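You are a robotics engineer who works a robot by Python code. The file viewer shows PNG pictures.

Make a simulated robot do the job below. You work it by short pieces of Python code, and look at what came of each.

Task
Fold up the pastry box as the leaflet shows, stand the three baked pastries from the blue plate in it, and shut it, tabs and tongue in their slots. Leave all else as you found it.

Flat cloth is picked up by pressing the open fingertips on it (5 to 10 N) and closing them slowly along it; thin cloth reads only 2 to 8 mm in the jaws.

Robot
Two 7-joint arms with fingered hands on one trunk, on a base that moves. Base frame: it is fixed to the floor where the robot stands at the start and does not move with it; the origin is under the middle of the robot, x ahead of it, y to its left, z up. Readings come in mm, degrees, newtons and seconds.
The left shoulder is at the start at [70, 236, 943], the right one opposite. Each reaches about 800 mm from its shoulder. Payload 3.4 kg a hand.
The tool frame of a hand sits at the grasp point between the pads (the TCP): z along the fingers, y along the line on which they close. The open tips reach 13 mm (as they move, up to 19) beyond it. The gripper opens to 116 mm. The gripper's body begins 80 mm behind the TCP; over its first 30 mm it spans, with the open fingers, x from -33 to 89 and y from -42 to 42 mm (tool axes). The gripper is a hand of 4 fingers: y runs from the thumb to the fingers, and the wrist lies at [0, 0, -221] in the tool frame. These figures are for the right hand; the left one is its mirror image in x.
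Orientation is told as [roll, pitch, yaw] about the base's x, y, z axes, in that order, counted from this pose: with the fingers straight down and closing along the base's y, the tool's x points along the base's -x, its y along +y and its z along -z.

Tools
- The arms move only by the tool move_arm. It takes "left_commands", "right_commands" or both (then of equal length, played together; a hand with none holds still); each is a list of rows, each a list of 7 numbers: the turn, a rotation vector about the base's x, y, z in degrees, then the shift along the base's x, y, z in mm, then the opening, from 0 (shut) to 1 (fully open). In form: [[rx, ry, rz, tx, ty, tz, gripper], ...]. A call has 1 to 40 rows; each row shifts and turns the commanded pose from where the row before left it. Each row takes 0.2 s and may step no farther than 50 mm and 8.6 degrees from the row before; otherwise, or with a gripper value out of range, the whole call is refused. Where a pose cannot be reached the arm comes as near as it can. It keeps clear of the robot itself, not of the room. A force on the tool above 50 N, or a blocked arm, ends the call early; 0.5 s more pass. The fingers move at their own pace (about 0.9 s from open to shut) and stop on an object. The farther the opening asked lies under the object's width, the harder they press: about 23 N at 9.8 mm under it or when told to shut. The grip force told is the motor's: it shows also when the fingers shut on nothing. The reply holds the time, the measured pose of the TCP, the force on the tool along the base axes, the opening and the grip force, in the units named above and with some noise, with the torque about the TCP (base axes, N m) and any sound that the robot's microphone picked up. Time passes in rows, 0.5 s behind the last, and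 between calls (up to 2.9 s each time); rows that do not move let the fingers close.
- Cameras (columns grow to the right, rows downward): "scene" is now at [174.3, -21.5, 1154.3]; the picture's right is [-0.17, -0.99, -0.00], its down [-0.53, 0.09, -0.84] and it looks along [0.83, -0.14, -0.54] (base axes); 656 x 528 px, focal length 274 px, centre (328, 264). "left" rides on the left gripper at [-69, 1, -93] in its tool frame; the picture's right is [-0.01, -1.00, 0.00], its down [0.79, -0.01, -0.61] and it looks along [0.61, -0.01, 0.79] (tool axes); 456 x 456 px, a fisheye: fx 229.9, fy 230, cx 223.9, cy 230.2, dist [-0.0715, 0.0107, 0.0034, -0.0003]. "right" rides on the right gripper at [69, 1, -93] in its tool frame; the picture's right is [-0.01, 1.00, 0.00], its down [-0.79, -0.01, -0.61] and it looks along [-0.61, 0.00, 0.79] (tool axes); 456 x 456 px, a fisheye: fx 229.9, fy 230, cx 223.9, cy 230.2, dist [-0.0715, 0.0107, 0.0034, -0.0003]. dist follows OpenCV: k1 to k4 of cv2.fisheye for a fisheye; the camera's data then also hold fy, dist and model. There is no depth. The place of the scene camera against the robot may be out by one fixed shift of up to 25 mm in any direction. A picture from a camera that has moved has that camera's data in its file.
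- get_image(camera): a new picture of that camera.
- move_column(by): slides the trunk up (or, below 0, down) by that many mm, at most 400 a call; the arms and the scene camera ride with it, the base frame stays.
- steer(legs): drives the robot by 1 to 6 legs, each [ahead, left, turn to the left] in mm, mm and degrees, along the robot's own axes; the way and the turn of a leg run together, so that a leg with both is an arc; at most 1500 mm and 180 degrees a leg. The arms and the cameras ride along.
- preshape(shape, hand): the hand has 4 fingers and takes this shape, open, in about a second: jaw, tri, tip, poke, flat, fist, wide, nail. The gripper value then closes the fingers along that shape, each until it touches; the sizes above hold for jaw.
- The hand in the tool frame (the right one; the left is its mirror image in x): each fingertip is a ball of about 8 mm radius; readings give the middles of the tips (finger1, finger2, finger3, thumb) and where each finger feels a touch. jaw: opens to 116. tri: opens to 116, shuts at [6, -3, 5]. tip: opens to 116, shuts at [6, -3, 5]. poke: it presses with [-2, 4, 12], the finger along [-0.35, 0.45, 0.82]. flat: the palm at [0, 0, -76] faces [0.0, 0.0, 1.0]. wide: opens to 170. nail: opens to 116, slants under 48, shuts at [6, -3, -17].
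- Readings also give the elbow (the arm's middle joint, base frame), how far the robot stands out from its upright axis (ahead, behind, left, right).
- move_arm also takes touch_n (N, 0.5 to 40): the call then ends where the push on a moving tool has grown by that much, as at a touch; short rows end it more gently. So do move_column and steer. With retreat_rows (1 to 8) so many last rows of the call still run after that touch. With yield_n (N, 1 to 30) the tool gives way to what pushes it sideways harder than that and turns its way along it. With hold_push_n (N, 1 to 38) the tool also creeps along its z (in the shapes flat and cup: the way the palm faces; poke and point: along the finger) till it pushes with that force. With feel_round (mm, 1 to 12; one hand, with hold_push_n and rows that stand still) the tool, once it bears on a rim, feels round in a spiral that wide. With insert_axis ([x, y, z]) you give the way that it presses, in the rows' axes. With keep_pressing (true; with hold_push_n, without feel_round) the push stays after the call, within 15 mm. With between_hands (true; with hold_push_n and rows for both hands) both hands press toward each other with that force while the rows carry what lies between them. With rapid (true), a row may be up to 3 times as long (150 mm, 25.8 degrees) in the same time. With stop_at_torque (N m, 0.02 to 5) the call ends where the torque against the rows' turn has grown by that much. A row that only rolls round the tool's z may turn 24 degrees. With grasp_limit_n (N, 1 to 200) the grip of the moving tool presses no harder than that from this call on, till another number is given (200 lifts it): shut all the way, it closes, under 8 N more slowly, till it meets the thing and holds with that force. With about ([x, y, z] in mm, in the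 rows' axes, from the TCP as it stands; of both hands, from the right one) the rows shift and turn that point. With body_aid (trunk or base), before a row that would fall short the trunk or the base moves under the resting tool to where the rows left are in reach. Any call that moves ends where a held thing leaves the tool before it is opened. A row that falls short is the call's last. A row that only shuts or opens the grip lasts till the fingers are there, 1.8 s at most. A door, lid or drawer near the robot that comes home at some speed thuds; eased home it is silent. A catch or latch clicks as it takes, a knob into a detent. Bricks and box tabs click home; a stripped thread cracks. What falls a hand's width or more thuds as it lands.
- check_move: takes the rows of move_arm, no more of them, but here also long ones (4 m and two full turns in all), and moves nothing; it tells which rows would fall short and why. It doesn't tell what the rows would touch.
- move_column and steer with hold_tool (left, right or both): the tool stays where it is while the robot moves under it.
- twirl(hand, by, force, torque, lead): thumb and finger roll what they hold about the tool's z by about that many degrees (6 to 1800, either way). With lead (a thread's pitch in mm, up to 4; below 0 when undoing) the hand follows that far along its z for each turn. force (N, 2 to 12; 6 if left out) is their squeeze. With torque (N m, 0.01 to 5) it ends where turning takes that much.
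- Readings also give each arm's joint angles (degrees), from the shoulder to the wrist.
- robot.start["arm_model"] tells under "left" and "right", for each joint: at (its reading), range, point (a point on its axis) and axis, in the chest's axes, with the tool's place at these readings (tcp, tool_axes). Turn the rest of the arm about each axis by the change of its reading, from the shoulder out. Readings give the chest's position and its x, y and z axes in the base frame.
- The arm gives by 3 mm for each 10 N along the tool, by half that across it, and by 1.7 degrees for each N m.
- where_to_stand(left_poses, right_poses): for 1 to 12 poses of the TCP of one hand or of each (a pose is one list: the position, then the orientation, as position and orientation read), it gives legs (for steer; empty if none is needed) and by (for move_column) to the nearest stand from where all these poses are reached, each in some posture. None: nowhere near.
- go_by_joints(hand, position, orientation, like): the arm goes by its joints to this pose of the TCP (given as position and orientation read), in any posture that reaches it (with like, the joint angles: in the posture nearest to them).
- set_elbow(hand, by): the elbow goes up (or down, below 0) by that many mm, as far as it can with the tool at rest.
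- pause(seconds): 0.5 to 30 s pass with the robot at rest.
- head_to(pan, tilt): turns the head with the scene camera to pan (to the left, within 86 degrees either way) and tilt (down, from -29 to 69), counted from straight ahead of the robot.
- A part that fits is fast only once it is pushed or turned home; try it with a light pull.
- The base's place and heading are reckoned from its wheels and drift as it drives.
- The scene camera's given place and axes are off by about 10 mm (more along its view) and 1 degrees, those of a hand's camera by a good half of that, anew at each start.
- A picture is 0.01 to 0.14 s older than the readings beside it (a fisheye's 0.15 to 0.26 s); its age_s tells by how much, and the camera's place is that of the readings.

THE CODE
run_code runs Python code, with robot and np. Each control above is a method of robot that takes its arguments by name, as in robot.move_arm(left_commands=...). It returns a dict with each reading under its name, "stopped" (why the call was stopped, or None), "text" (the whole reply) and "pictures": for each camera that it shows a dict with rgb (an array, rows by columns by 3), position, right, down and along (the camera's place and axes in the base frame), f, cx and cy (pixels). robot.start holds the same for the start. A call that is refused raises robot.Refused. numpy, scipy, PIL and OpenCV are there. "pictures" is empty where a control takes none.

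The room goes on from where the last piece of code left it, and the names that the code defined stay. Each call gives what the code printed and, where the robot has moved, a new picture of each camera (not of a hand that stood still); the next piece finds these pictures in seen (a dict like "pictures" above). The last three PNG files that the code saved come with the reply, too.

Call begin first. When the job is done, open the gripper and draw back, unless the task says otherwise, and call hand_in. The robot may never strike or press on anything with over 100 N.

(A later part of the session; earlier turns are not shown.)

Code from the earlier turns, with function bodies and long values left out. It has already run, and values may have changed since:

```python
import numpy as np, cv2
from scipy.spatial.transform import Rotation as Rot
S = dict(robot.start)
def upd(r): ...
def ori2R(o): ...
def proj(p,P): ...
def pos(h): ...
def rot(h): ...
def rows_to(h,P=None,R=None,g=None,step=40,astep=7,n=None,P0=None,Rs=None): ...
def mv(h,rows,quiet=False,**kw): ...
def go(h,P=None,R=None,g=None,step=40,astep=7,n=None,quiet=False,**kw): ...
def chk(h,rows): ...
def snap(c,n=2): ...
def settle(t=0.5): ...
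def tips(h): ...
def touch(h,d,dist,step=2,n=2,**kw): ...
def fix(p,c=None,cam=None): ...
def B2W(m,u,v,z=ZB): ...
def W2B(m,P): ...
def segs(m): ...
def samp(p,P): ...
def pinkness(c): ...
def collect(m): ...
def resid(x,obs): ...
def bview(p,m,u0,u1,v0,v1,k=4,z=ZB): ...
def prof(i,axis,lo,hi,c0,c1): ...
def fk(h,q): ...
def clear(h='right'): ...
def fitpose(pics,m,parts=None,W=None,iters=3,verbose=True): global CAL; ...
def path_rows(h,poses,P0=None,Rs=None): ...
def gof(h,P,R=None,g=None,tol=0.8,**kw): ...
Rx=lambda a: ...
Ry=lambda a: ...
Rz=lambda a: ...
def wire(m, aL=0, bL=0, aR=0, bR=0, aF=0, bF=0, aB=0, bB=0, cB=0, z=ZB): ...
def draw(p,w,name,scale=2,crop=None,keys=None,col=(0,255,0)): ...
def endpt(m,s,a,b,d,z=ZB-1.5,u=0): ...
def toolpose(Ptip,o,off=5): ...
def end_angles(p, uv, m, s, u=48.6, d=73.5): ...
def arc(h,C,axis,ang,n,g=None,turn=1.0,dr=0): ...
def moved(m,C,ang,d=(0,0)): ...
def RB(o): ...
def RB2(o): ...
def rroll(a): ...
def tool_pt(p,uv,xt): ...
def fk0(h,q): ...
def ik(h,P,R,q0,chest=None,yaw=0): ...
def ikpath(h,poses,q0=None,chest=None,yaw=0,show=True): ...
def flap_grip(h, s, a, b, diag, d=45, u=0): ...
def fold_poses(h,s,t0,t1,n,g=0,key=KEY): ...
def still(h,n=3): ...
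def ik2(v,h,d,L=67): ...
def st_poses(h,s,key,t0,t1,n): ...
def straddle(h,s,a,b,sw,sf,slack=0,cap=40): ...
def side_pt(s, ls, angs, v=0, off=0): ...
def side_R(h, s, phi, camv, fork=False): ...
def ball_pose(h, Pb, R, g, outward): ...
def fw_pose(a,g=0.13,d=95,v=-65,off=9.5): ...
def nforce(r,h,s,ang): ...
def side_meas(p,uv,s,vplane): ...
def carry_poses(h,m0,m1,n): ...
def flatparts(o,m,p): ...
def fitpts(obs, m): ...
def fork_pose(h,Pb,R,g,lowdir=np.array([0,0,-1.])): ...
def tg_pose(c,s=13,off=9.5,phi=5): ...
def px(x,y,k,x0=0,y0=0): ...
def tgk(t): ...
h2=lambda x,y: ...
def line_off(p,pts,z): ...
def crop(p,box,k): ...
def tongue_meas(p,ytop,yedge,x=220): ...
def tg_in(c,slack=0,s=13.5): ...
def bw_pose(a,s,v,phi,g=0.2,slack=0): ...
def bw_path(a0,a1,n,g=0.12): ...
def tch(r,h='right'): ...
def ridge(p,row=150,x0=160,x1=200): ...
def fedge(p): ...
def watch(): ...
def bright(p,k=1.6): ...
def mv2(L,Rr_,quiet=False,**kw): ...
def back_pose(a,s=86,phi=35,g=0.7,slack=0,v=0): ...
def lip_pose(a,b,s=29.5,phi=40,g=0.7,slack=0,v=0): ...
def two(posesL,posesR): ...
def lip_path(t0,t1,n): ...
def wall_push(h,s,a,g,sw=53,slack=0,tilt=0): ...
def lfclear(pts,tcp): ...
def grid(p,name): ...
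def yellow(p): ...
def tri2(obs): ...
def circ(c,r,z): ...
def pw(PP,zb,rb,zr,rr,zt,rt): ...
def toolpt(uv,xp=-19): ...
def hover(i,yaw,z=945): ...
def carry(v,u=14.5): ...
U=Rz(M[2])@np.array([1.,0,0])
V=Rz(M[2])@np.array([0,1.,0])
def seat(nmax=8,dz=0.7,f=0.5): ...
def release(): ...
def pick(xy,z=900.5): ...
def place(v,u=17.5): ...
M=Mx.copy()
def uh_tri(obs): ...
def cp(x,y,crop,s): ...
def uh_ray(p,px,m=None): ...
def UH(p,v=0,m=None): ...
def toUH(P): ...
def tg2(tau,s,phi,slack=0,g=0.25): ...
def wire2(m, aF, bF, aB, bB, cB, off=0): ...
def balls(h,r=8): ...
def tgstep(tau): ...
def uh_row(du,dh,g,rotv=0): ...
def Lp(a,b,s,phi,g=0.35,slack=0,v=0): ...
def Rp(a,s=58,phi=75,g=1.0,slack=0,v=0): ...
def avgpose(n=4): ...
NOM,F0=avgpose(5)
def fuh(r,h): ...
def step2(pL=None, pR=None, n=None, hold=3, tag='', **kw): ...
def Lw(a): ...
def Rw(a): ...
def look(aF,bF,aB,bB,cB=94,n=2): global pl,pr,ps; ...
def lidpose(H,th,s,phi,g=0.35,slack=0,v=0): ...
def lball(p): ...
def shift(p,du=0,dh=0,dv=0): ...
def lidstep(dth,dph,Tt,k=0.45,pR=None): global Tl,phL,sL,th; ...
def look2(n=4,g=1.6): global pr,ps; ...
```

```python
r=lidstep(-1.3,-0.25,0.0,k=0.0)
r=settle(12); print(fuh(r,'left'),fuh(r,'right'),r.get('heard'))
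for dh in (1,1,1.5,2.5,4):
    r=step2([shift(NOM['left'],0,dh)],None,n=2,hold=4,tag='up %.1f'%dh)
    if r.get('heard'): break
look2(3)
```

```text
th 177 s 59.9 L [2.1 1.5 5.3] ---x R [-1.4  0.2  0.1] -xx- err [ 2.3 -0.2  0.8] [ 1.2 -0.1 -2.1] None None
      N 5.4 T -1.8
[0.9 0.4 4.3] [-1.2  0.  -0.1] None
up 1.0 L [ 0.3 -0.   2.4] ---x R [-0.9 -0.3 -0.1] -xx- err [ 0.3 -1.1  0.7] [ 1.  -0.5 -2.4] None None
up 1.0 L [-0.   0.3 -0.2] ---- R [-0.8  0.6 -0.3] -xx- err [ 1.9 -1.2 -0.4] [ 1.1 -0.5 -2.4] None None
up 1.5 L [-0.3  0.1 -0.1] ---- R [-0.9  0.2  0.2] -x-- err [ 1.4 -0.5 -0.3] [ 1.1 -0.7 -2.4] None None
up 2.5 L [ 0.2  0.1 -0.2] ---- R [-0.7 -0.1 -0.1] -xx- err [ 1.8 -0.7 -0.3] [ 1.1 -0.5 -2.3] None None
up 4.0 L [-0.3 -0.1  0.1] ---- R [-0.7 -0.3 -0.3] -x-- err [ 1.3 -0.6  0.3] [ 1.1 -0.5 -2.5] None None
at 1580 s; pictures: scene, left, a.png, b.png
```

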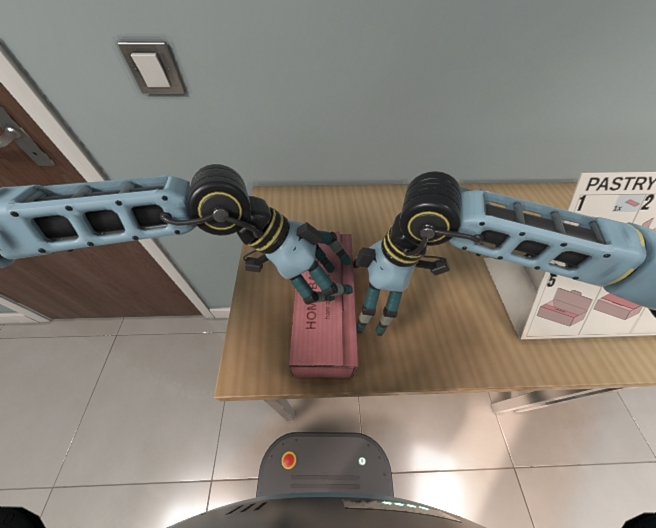

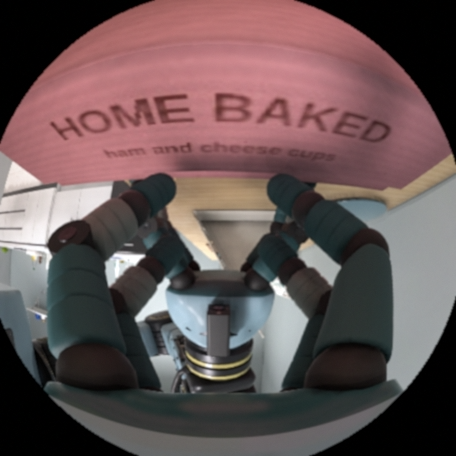

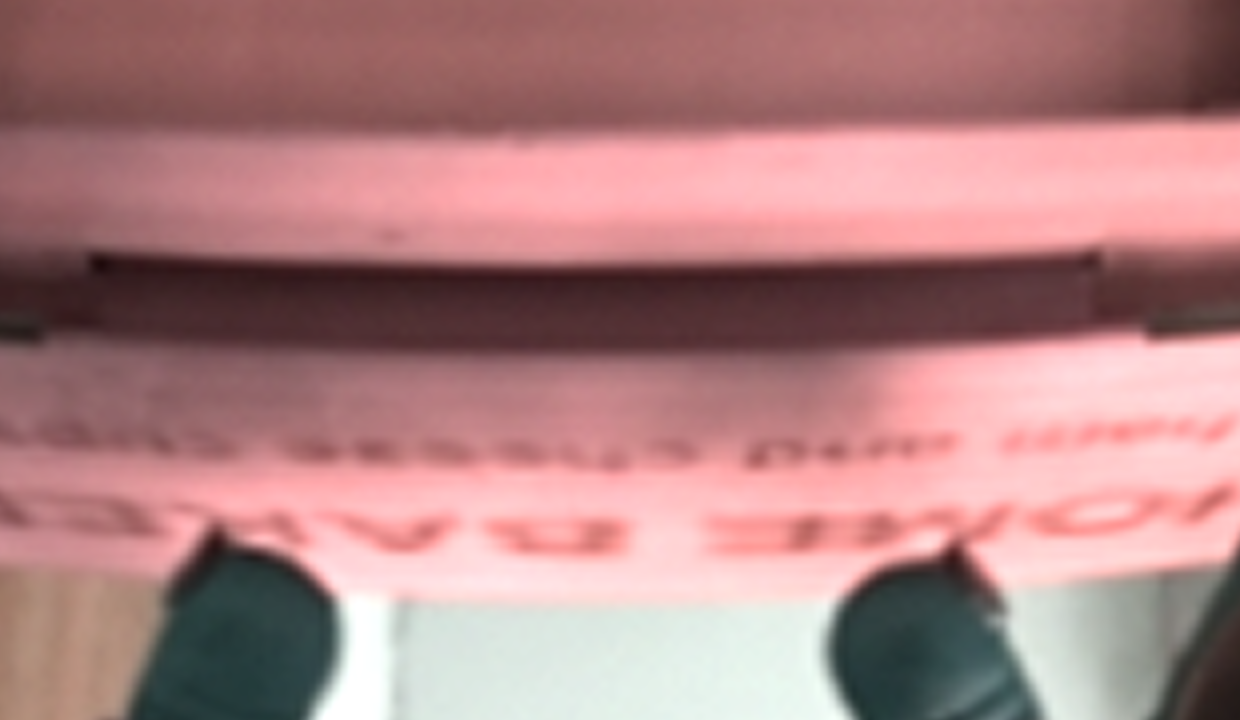

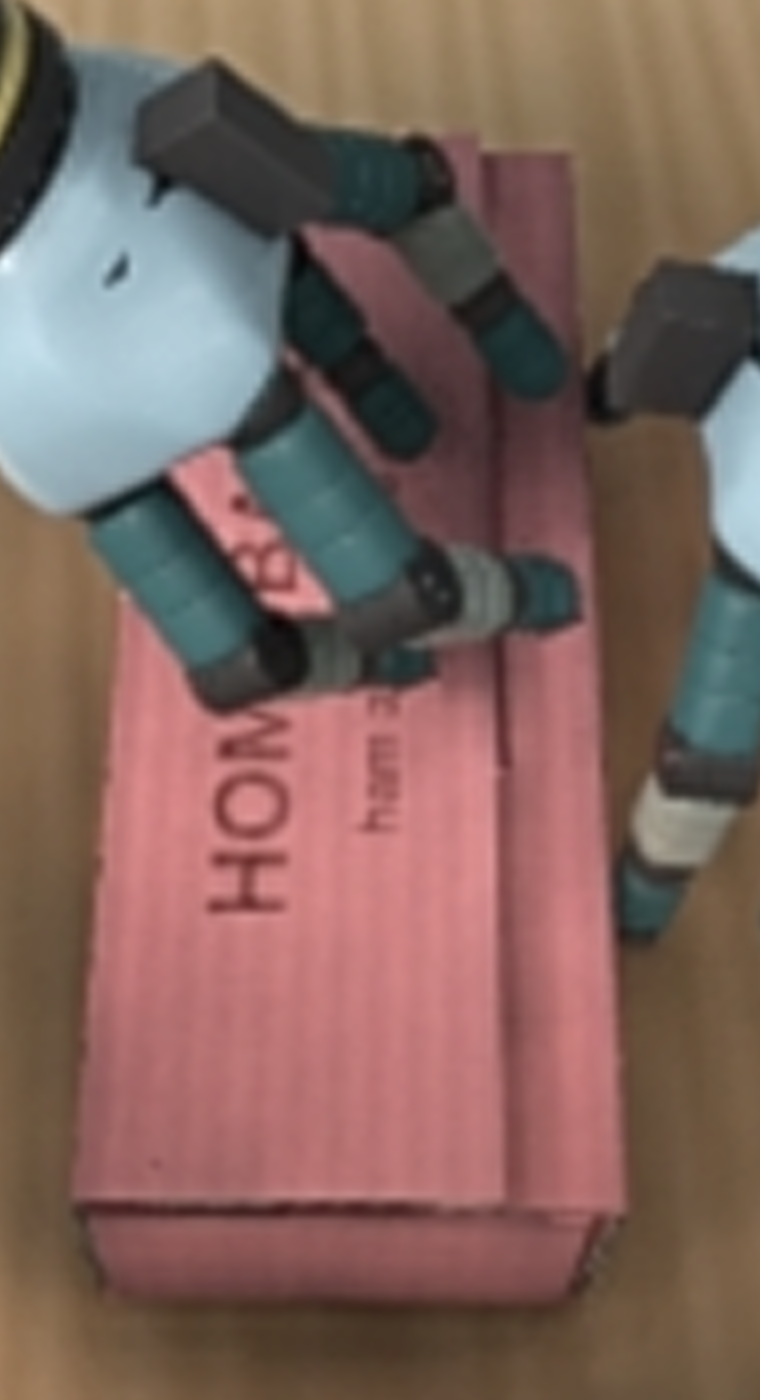

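```python
for du in (-1,-1.5,-2.5,-5,-10):
    r=step2(None,[shift(NOM['right'],du,0)],n=3,hold=4,tag='out %.1f'%du)
    if r.get('heard'): break
r=step2([shift(NOM['left'],40,50)],[shift(NOM['right'],-15,25)],tag='away')
r=settle(3); print(r.get('heard'))
pr=snap('right',3); ps=snap('scene',3)
W0=wire2(M,90,90,90,88,92,1.5)
draw(bright(pr,1.4),None,'a.png',4,crop=(70,150,380,370)); draw(bright(ps,1.3),None,'b.png',6,crop=(260,205,400,400))
```

```text
out -1.0 L [0.  0.1 0.4] ---- R [-0.1 -0.  -0.1] ---- err [ 1.4 -0.7  0.2] [ 0.3 -1.7 -2.7] None None
out -1.5 L [ 0.1 -0.2  0. ] ---- R [-0.   0.1 -0.3] ---- err [ 1.4 -0.7  0.3] [ 2.   0.  -2.8] None None
out -2.5 L [ 0.1 -0.1 -0.1] ---- R [-0.1 -0.1 -0.1] ---- err [ 1.4 -0.7  0.2] [ 0.5  0.1 -2.9] None None
out -5.0 L [-0.1  0.1 -0.1] ---- R [ 0.   0.  -0.1] ---- err [ 1.3 -0.6  0.3] [-0.6 -0.6 -3.4] None None
out -10.0 L [-0.1  0.  -0.1] ---- R [0.2 0.  0.2] ---- err [ 1.3 -0.7  0.3] [ 1.  -1.2 -2. ] None None
away L [-0.1  0.2  0. ] ---- R [-0.1  0.1 -0.1] ---- err [ 0.7 -2.1 -0.2] [ 1.7  0.4 -1.4] None None
None
at 1593 s; pictures: scene, right, left, a.png, b.png
```

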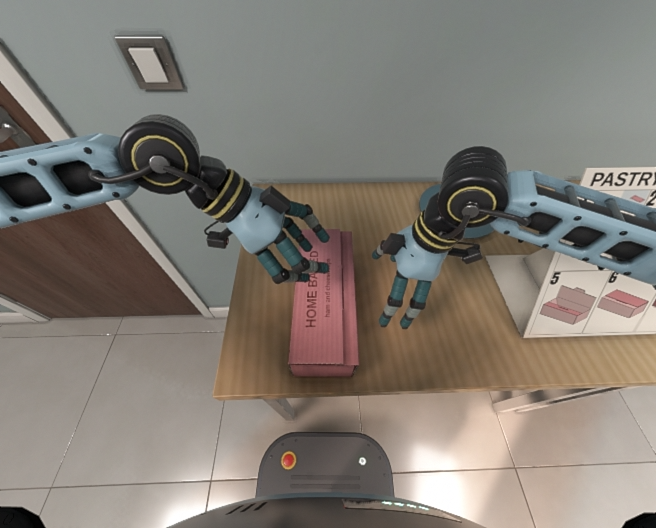

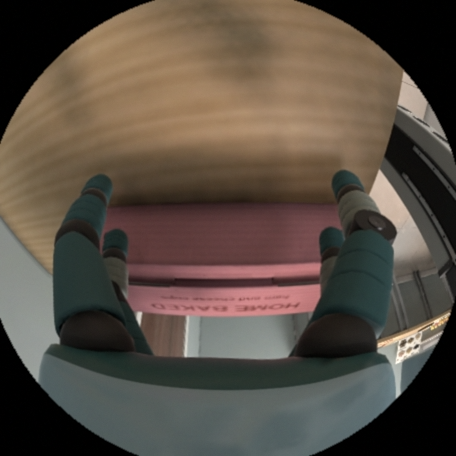

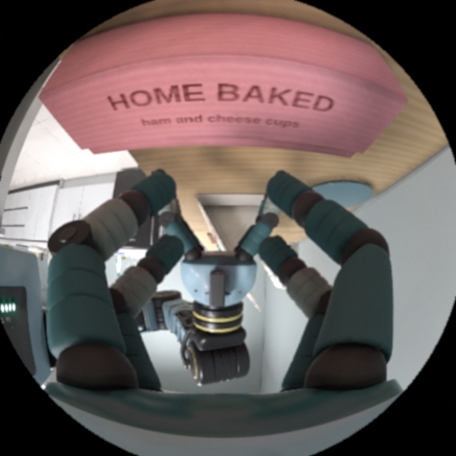

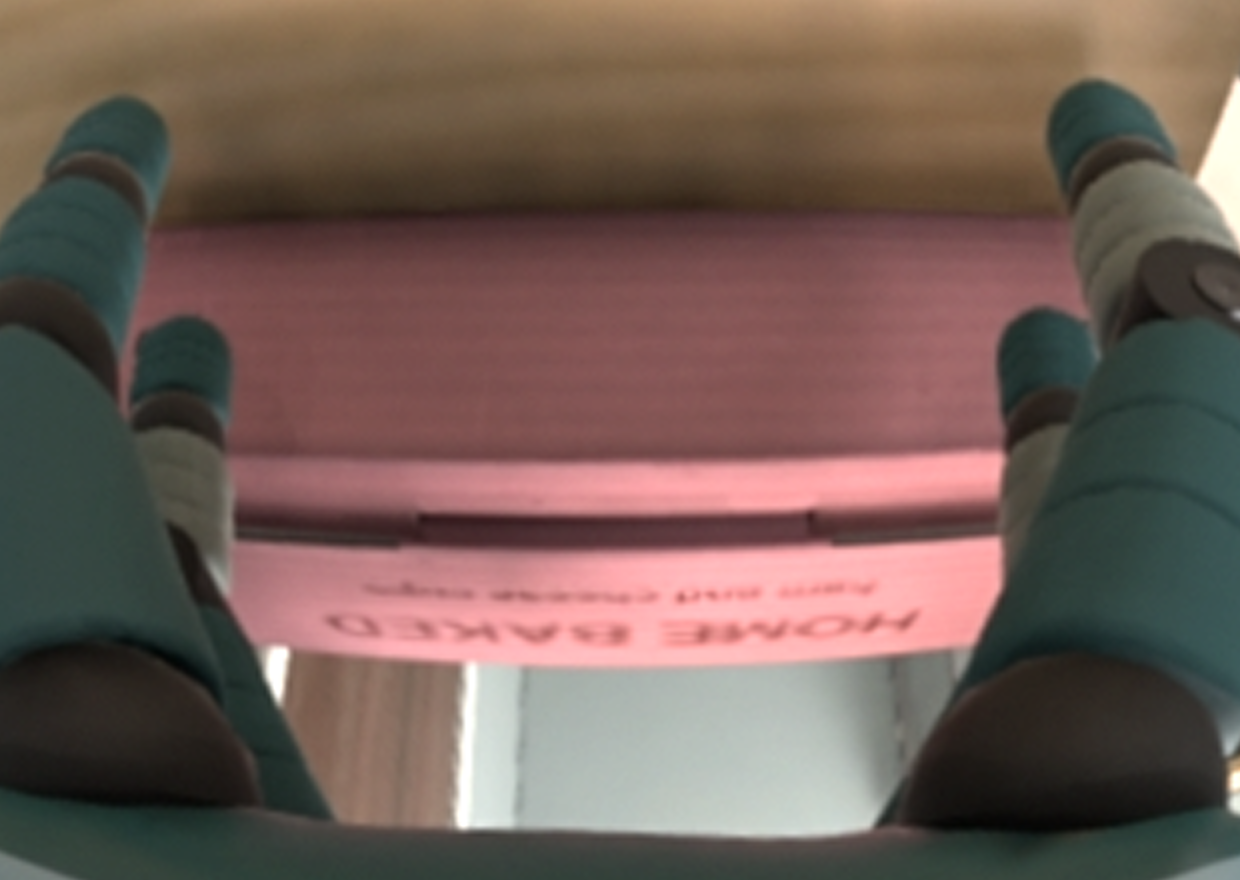

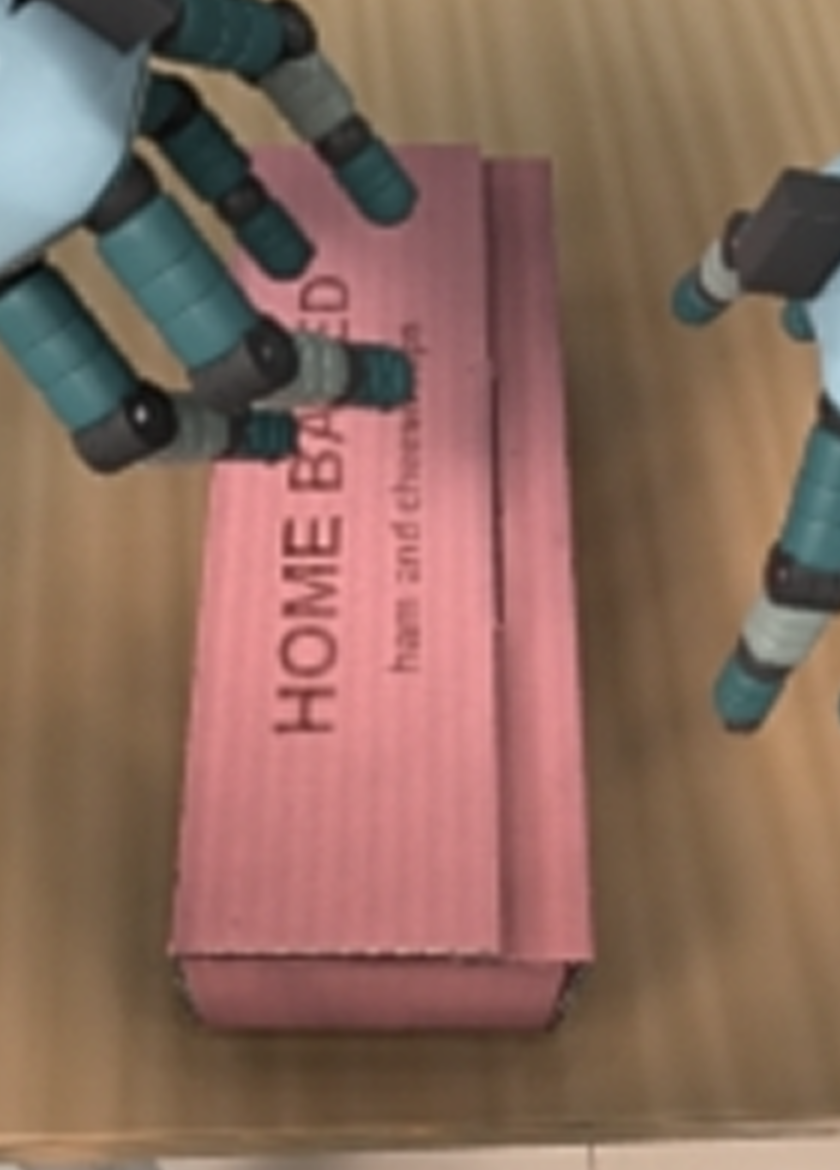

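```python
M[:2]=M[:2]+U[:2]*1.0
R0=ori2R([0,0,M[2]-90])
r=go('right',UH((-175,130),60),side_R('right',-1,85,-1,fork=True),1.0,step=20,quiet=True); clear('right')
rows=path_rows('left',[(UH((40,180),-60),side_R('left',1,80,-1,fork=True),0.6),(UH((10,170),-205),R0,1.0)])
c=chk('left',rows+rows_to('left',UH((5,45),-205),R0,1.0,P0=UH((10,170),-205),Rs=R0))
r=mv('left',rows,quiet=True)
r=go('left',UH((5,45),-205),R0,1.0,step=15); settle(0.8)
pl=snap('left',5)
W0={**wire(M,aL=91,bL=149,aR=91,bR=149),**wire2(M,90,90,90,88,92,1.5)}
draw(bright(pl,1.4),None,'a.png',6,crop=(130,230,320,380)); draw(bright(pl,1.4),W0,'b.png',6,crop=(130,230,320,380),keys=['R0','F','B'])
```

```text
right axis dist to leaflet (upper, fore, hand) [252. 207. 204.] elbow [394.3, -493.7, 1165.9] q [77.3, 62.0, -72.4, 135.6, -88.2, 93.6, 72.2]
every row is in reach
left fingertips at the last pose, as now bent (base frame): [[798.0, 11.0, 903.0], [760.0, 11.0, 902.0], [760.0, -45.0, 903.0], [797.0, -45.0, 902.0]]
L p [777.9 -17.3 906.4] o [ 0.   0.  -0.1] F [-0.1  0.2 -0.1] w 115.8 gf 0.1
at 1602 s; pictures: scene, right, left, a.png, b.png
```

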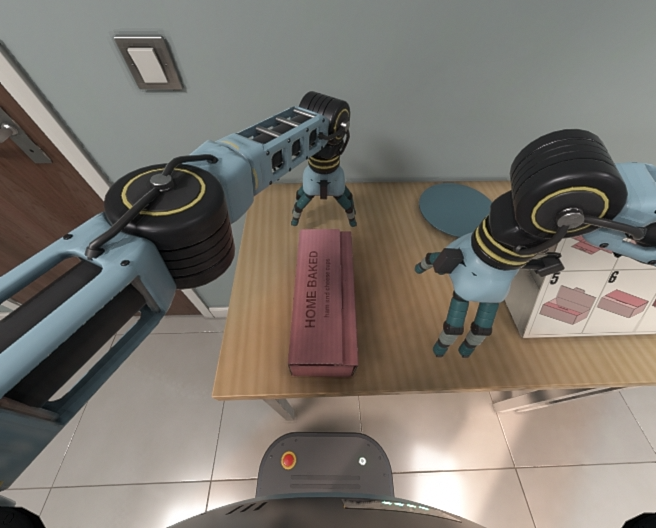

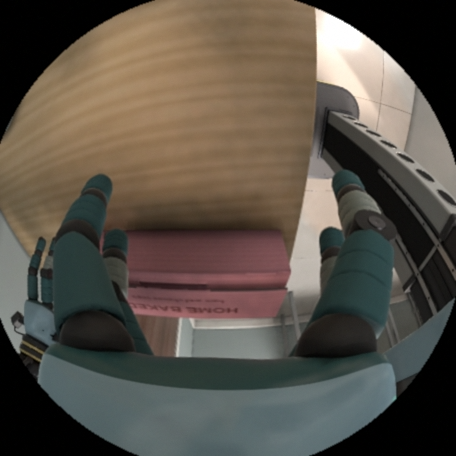

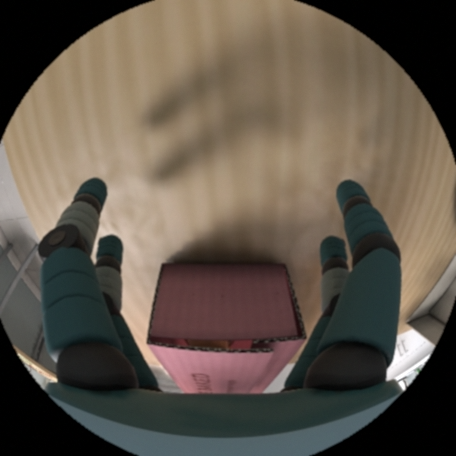

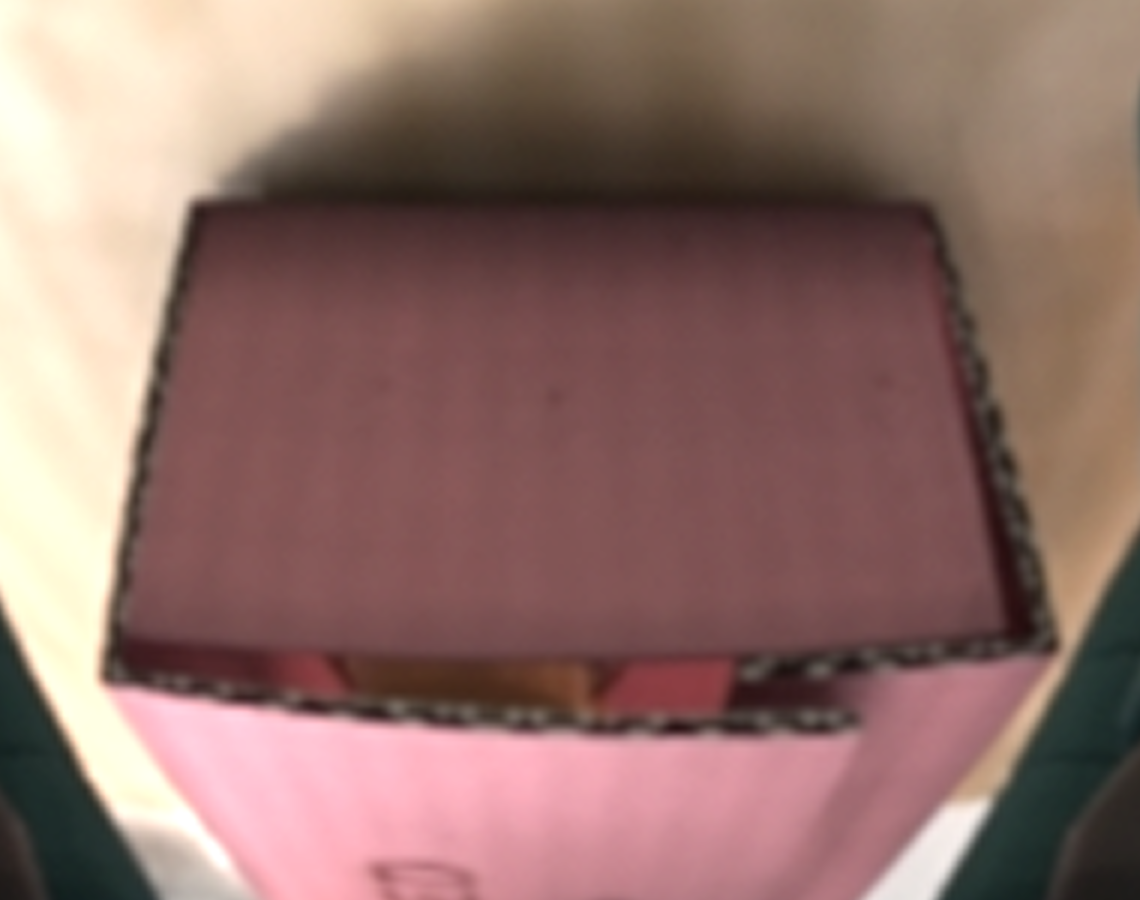

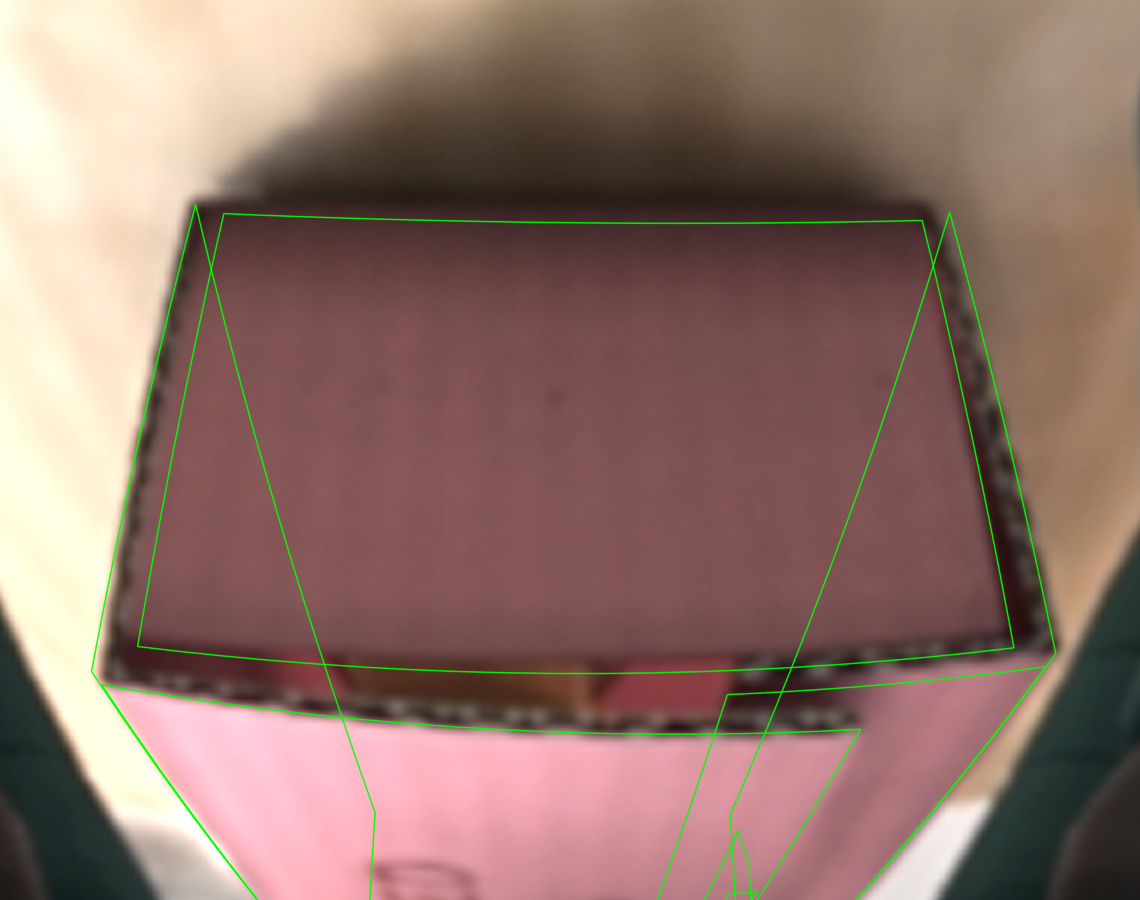

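```python
def campose(h,C,R,g=1.0):
    # TCP such that the (corrected) hand camera is at C
    p=fix(snap(h,1)); off=rot(h).T@(np.array(p['position'])-pos(h))
    return C-R@off,R,g
Rt20=Rot.from_rotvec(U*20,degrees=True).as_matrix()@R0
print(Rt20[:,2])
if Rt20[:,2]@V<0: Rt20=Rot.from_rotvec(-U*20,degrees=True).as_matrix()@R0
pp=campose('left',UH((0,113),-277),Rt20); print(toUH(pp[0]),Rt20[:,2])
c=chk('left',rows_to('left',*pp,step=10,astep=4))
if 'every row is in reach' in c['text']:
    r=go('left',*pp,step=10,astep=4); settle(0.8)
    pl=snap('left',6); print(toUH(fix(pl)['position']),[toUH(t) for t in tips('left')],S['left_joint angles'])
    uv=proj(fix(pl),UH((0,71),-134)); print(uv)
    cr=(int(uv[0])-70,int(uv[1])-30,int(uv[0])+70,int(uv[1])+30)
    W0={**wire(M,aL=91,bL=149,aR=91,bR=149)}
    draw(bright(pl,2.0),None,'a.png',9,crop=cr); draw(bright(pl,2.0),W0,'b.png',9,crop=cr,keys=['L1','Lt'])
```

```text
[-0.3  0.  -0.9]
[   1.4 -185.1   55.6] [-0.3  0.  -0.9]
left hand would fall short: row 1, 2, 3, 4, 5, 6 (row 1: the arm is stretched; short by 3.0 mm and 3.0 degrees; no clear posture reaches the last pose from here; it does with the base 200.0 mm ahead and 0.0 to the left; it does with the tool turned by [0.0, -30.0, 0.0] degrees about the base axes; with body_aid the robot looks for a place from which the rows are in reach)
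left fingertips at the last pose, as now bent (base frame): [[776.0, 46.0, 906.0], [741.0, 46.0, 919.0], [741.0, -86.0, 918.0], [776.0, -86.0, 906.0]]
at 1602 s; pictures: scene
```

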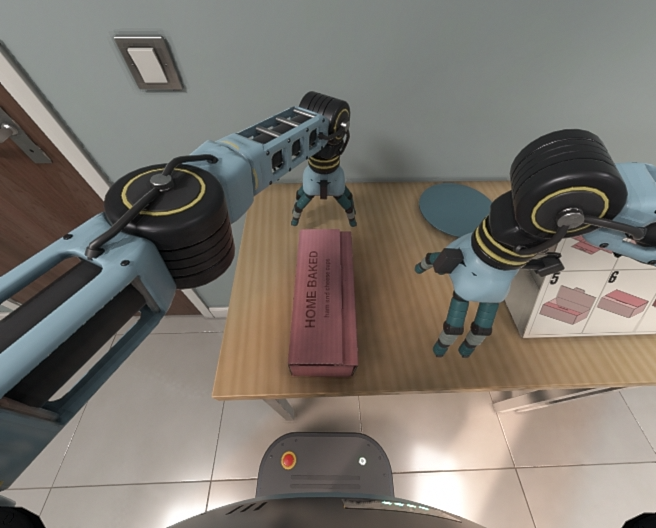

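```python
pp=campose('left',UH((0,113),-272),R0); print(toUH(pp[0]))
if toUH(pp[0])[2]>20:
    r=go('left',*pp,step=4,touch_n=3); settle(0.8)
    pl=snap('left',6); print(toUH(fix(pl)['position']),[toUH(t) for t in tips('left')],S['left_joint angles'])
    uv=proj(fix(pl),UH((0,71),-134)); print(uv)
    cr=(int(uv[0])-70,int(uv[1])-30,int(uv[0])+70,int(uv[1])+30)
    W0={**wire(M,aL=91,bL=149,aR=91,bR=149)}
    draw(bright(pl,1.8),None,'a.png',9,crop=cr); draw(bright(pl,1.8),W0,'b.png',9,crop=cr,keys=['L1','Lt'])
```

```text
[   1.4 -205.2   27.6]
L p [778.4 -18.5 902.7] o [ 0.   0.  -0.1] F [-0.5 -0.1  1.1] w 115.8 gf 0.1
  | left hand out of reach, approached as far as the arm can: row 2 (row 2: the arm is stretched; short by 4.0 mm and 0.0 degrees)
[   3.1 -270.5  127.1] [array([  71.2, -224. ,   36.2]), array([  70.5, -185.4,   36.8]), array([ -60.7, -184.1,   36.3]), array([ -61.5, -221.2,   36.6])] [82.7, -16.7, -89.2, 11.3, -94.2, 83.5, -61.8]
[224.2 348.6]
at 1603 s; pictures: scene, left, a.png, b.png
```

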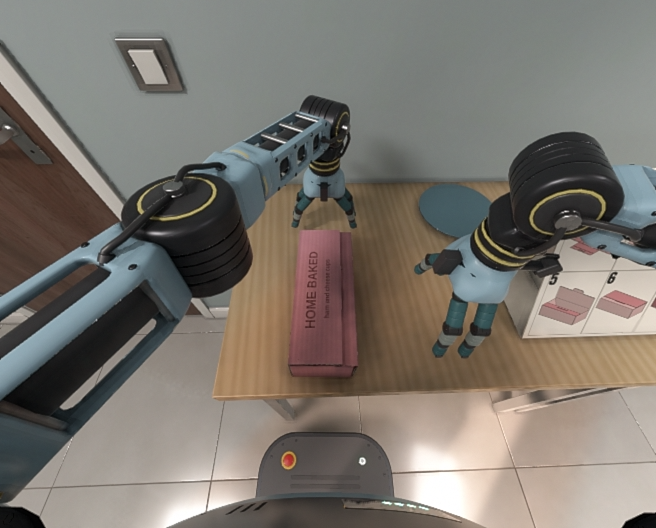

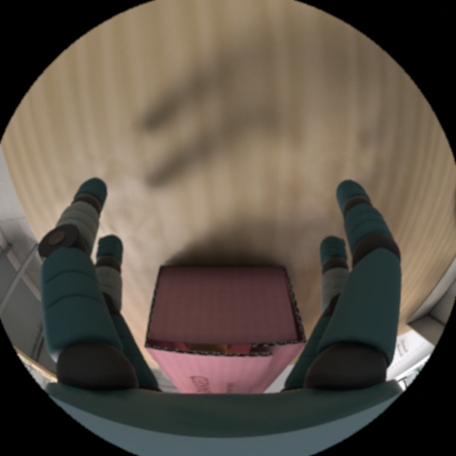

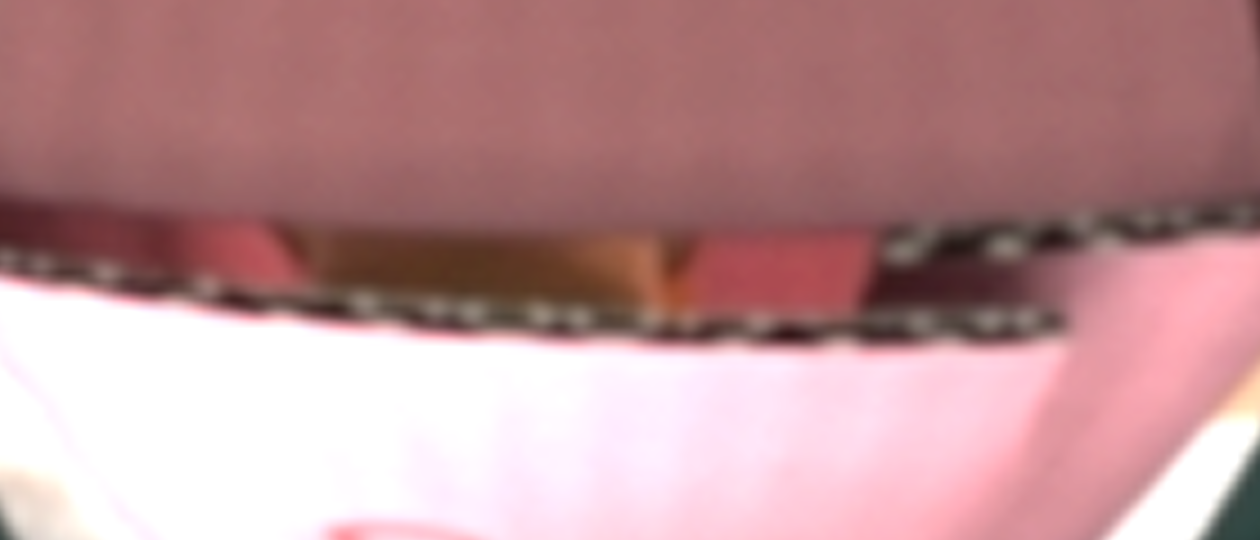

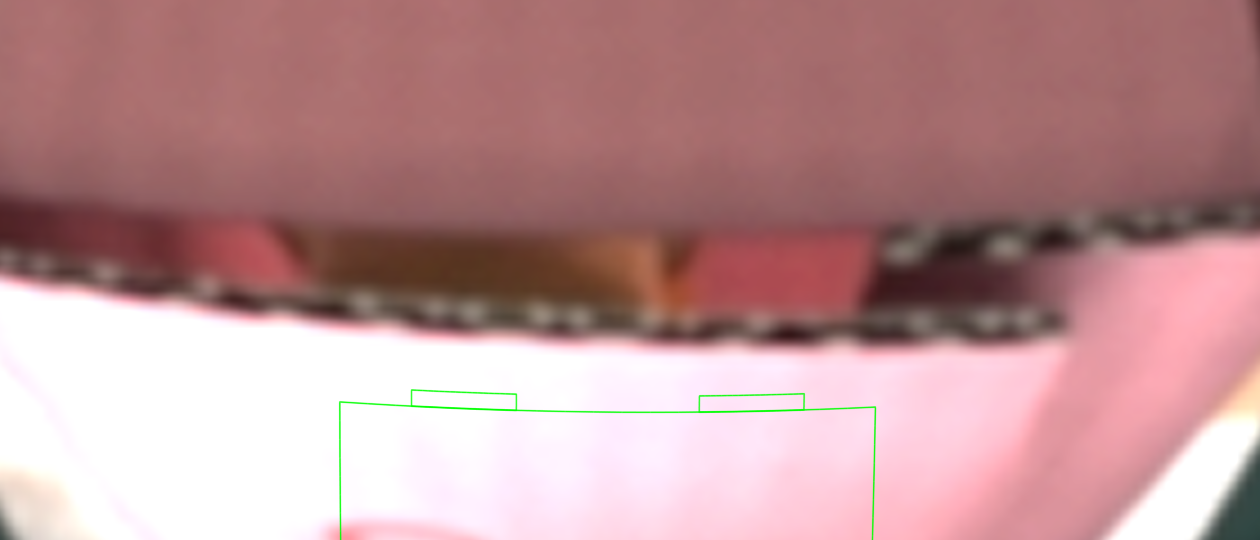

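```python
r=go('left',UH((1.4,42),-187),R0,1.0,step=6,quiet=True)
pp=campose('left',UH((0,107),-254),R0); print(toUH(pp[0]))
c=chk('left',rows_to('left',*pp,step=4))
if toUH(pp[0])[2]>20 and 'every row is in reach' in c['text']:
    r=go('left',*pp,step=4,touch_n=3); settle(0.8)
    pl=snap('left',6); print(toUH(fix(pl)['position']),[toUH(t) for t in tips('left')],S['left_joint angles'])
    uv=proj(fix(pl),UH((0,71),-134)); print(uv)
    cr=(int(uv[0])-70,int(uv[1])-30,int(uv[0])+70,int(uv[1])+30)
    W0={**wire(M,aL=91,bL=149,aR=91,bR=149)}
    draw(bright(pl,1.8),None,'a.png',9,crop=cr); draw(bright(pl,1.8),W0,'b.png',9,crop=cr,keys=['L1','Lt'])
```

```text
[   1.  -188.2   17.7]
every row is in reach
left fingertips at the last pose, as now bent (base frame): [[783.0, 45.0, 877.0], [745.0, 45.0, 877.0], [745.0, -87.0, 876.0], [782.0, -87.0, 876.0]]
at 1605 s; pictures: scene, left
```

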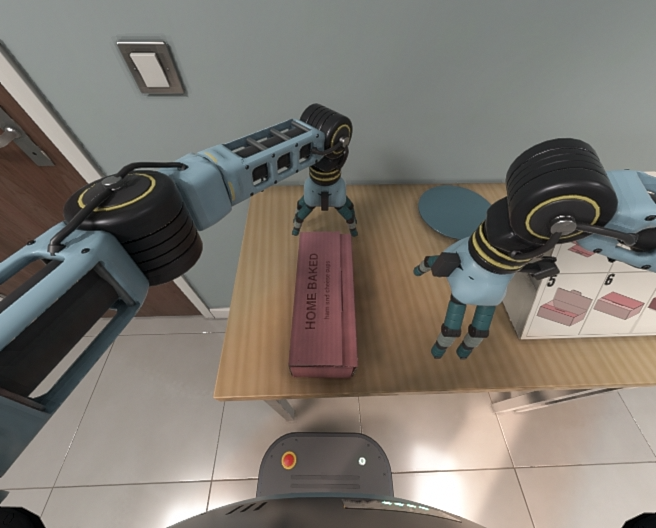

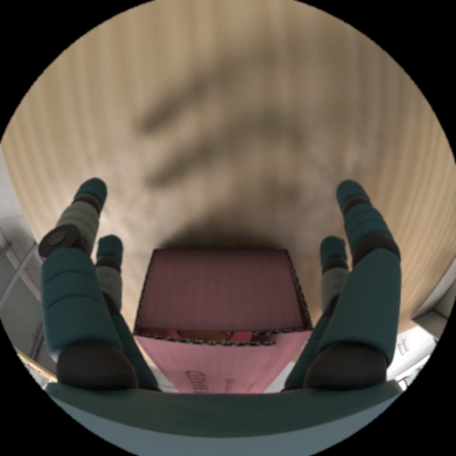

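```python
settle(0.5)
r=go('left',UH((1.0,21),-188),R0,1.0,step=4,touch_n=3); settle(0.8)
def peek(tag=''):
    global pl
    pl=snap('left',6); print(toUH(fix(pl)['position']),[toUH(t) for t in tips('left')])
    uv=proj(fix(pl),UH((0,71),-134)); print(uv)
    cr=(int(uv[0])-70,int(uv[1])-25,int(uv[0])+70,int(uv[1])+25)
    W0={**wire(M,aL=91,bL=149,aR=91,bR=149)}
    draw(bright(pl,1.8),None,'a%s.png'%tag,9,crop=cr); draw(bright(pl,1.8),W0,'b%s.png'%tag,9,crop=cr,keys=['L1','Lt'])
peek()
```

```text
L p [763.7 -20.6 884.3] o [0.1 0.1 0.5] F [-0.4  0.4  0.1] w 115.8 gf 0.1
[   2.2 -255.3  109.4] [array([  69.3, -208.3,   17.6]), array([  68.2, -169.8,   18.2]), array([ -63. , -169.8,   17.5]), array([ -63.4, -206.9,   17.8])]
[221.4 366.2]
at 1608 s; pictures: scene, left, a.png, b.png
```

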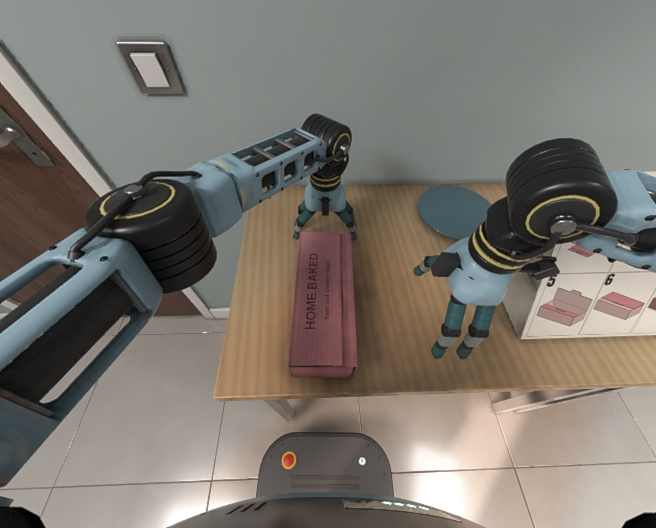

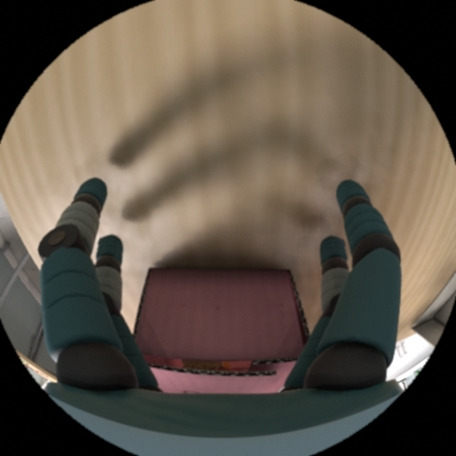

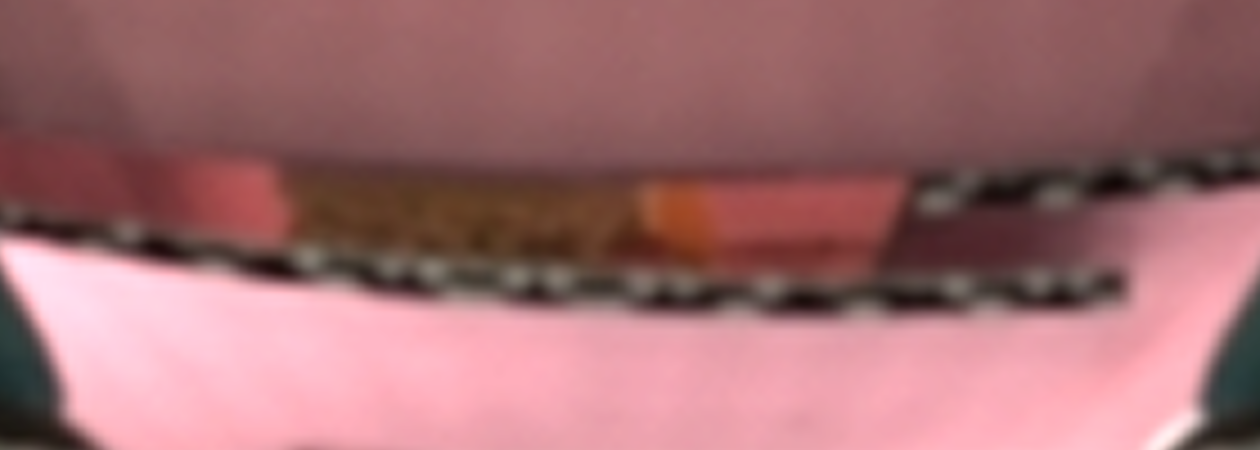

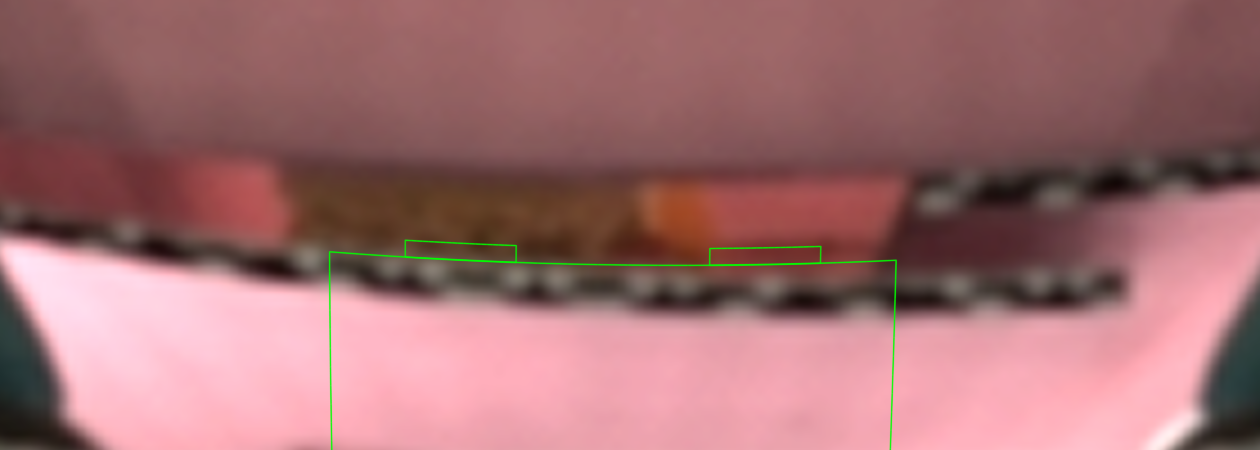

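```python
r=mv('left',[uh_row(-0.5,-1.6,1.0)]*2+still('left',3),touch_n=3); settle(0.8)
peek()
```

```text
L p [762.9 -21.9 881.3] o [0.1 0.1 0.5] F [-0.1 -0.5  0.3] w 115.8 gf 0.1
  | left_mean force: [0.02, 0.35, 0.07]
  | right_mean force: [-0.29, -0.03, 0.0]
[   0.6 -255.   106.7] [array([  67.7, -207.6,   14.9]), array([  66.6, -169.1,   15.5]), array([ -64.6, -169.1,   14.8]), array([ -65. , -206.2,   15.1])]
[218.4 370.5]
at 1610 s; pictures: scene, a.png, b.png
```

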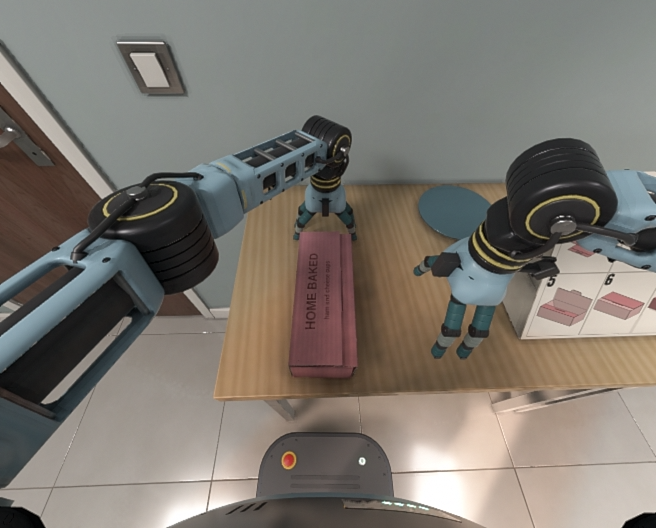

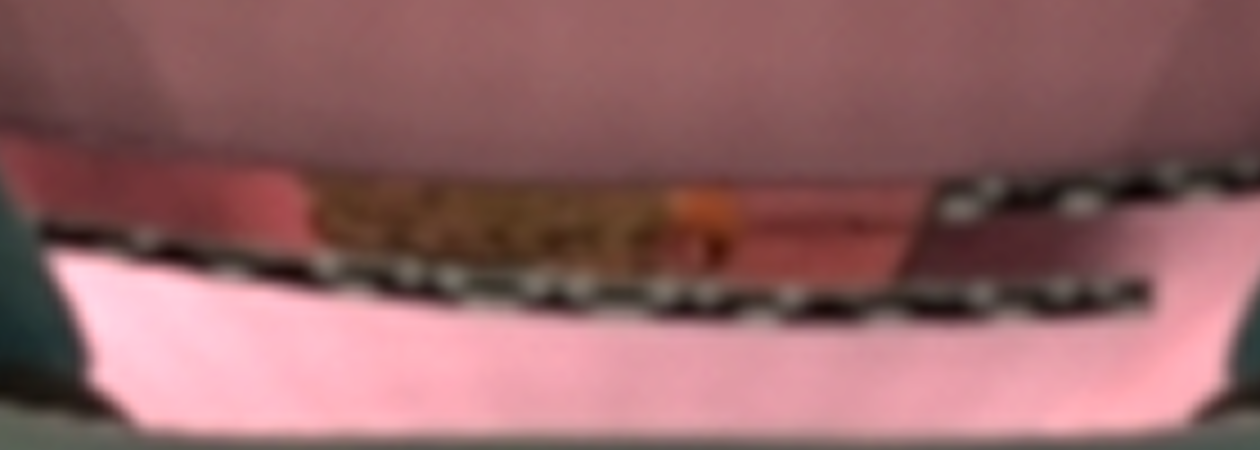

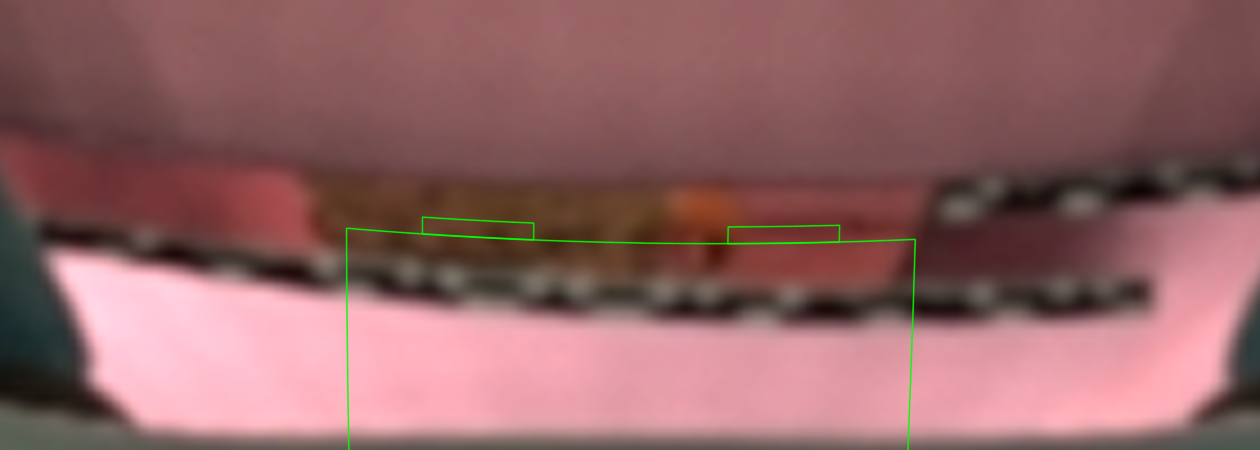

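```python
r=mv('left',[uh_row(0,8,1.0)]*3+[[*np.zeros(3),*(V*1.5+np.array([0,0,18])),1.0]]*8,quiet=True); print(r['stopped'],toUH(pos('left')),r.get('heard'))
r=go('left',UH((200,200),20),R0,1.0,step=25,quiet=True); print(r['stopped'],toUH(pos('left')))
r=go('right',UH((-160,190),70),side_R('right',-1,90,-1,fork=True),1.0,step=20,quiet=True); clear('right')
r=upd(robot.steer(legs=[[-230,0,0]])); print(r['stopped'],r.get('heard'),r['robot x, y, heading'])
r=upd(robot.head_to(pan=0,tilt=45)); settle(0.6)
r=go('right',np.r_[340,-60,1030],R0,1.0,step=20,quiet=True); print(r['stopped'],r['text'][:0],pos('right'))
r=go('right',np.r_[340,-22,930],R0,1.0,step=15); settle(0.8)
pr=snap('right',4)
W0={**wire(M,aL=91,bL=149,aR=91,bR=149),**wire2(M,90,90,90,88,92,1.5)}
draw(bright(pr,1.4),W0,'a.png',6,crop=(130,230,320,380),keys=['L0','F','B'])
```

```text
None [   0.5 -176.2  188.8] None
None [198.7  19.9 199.1]
right axis dist to leaflet (upper, fore, hand) [231. 220. 232.] elbow [433.5, -465.3, 1193.8] q [87.0, 52.5, -70.0, 133.6, -79.1, 103.9, 81.5]
None None [-59.6, -23.3, -0.3]
None  [ 340.7  -61.  1028.4]
R p [340.6 -21.8 928.7] o [ 0.3 -0.1  0.4] F [-0.1  0.2  0.7] w 116.0 gf 0.0
at 1629 s; pictures: scene, right, left, a.png
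```

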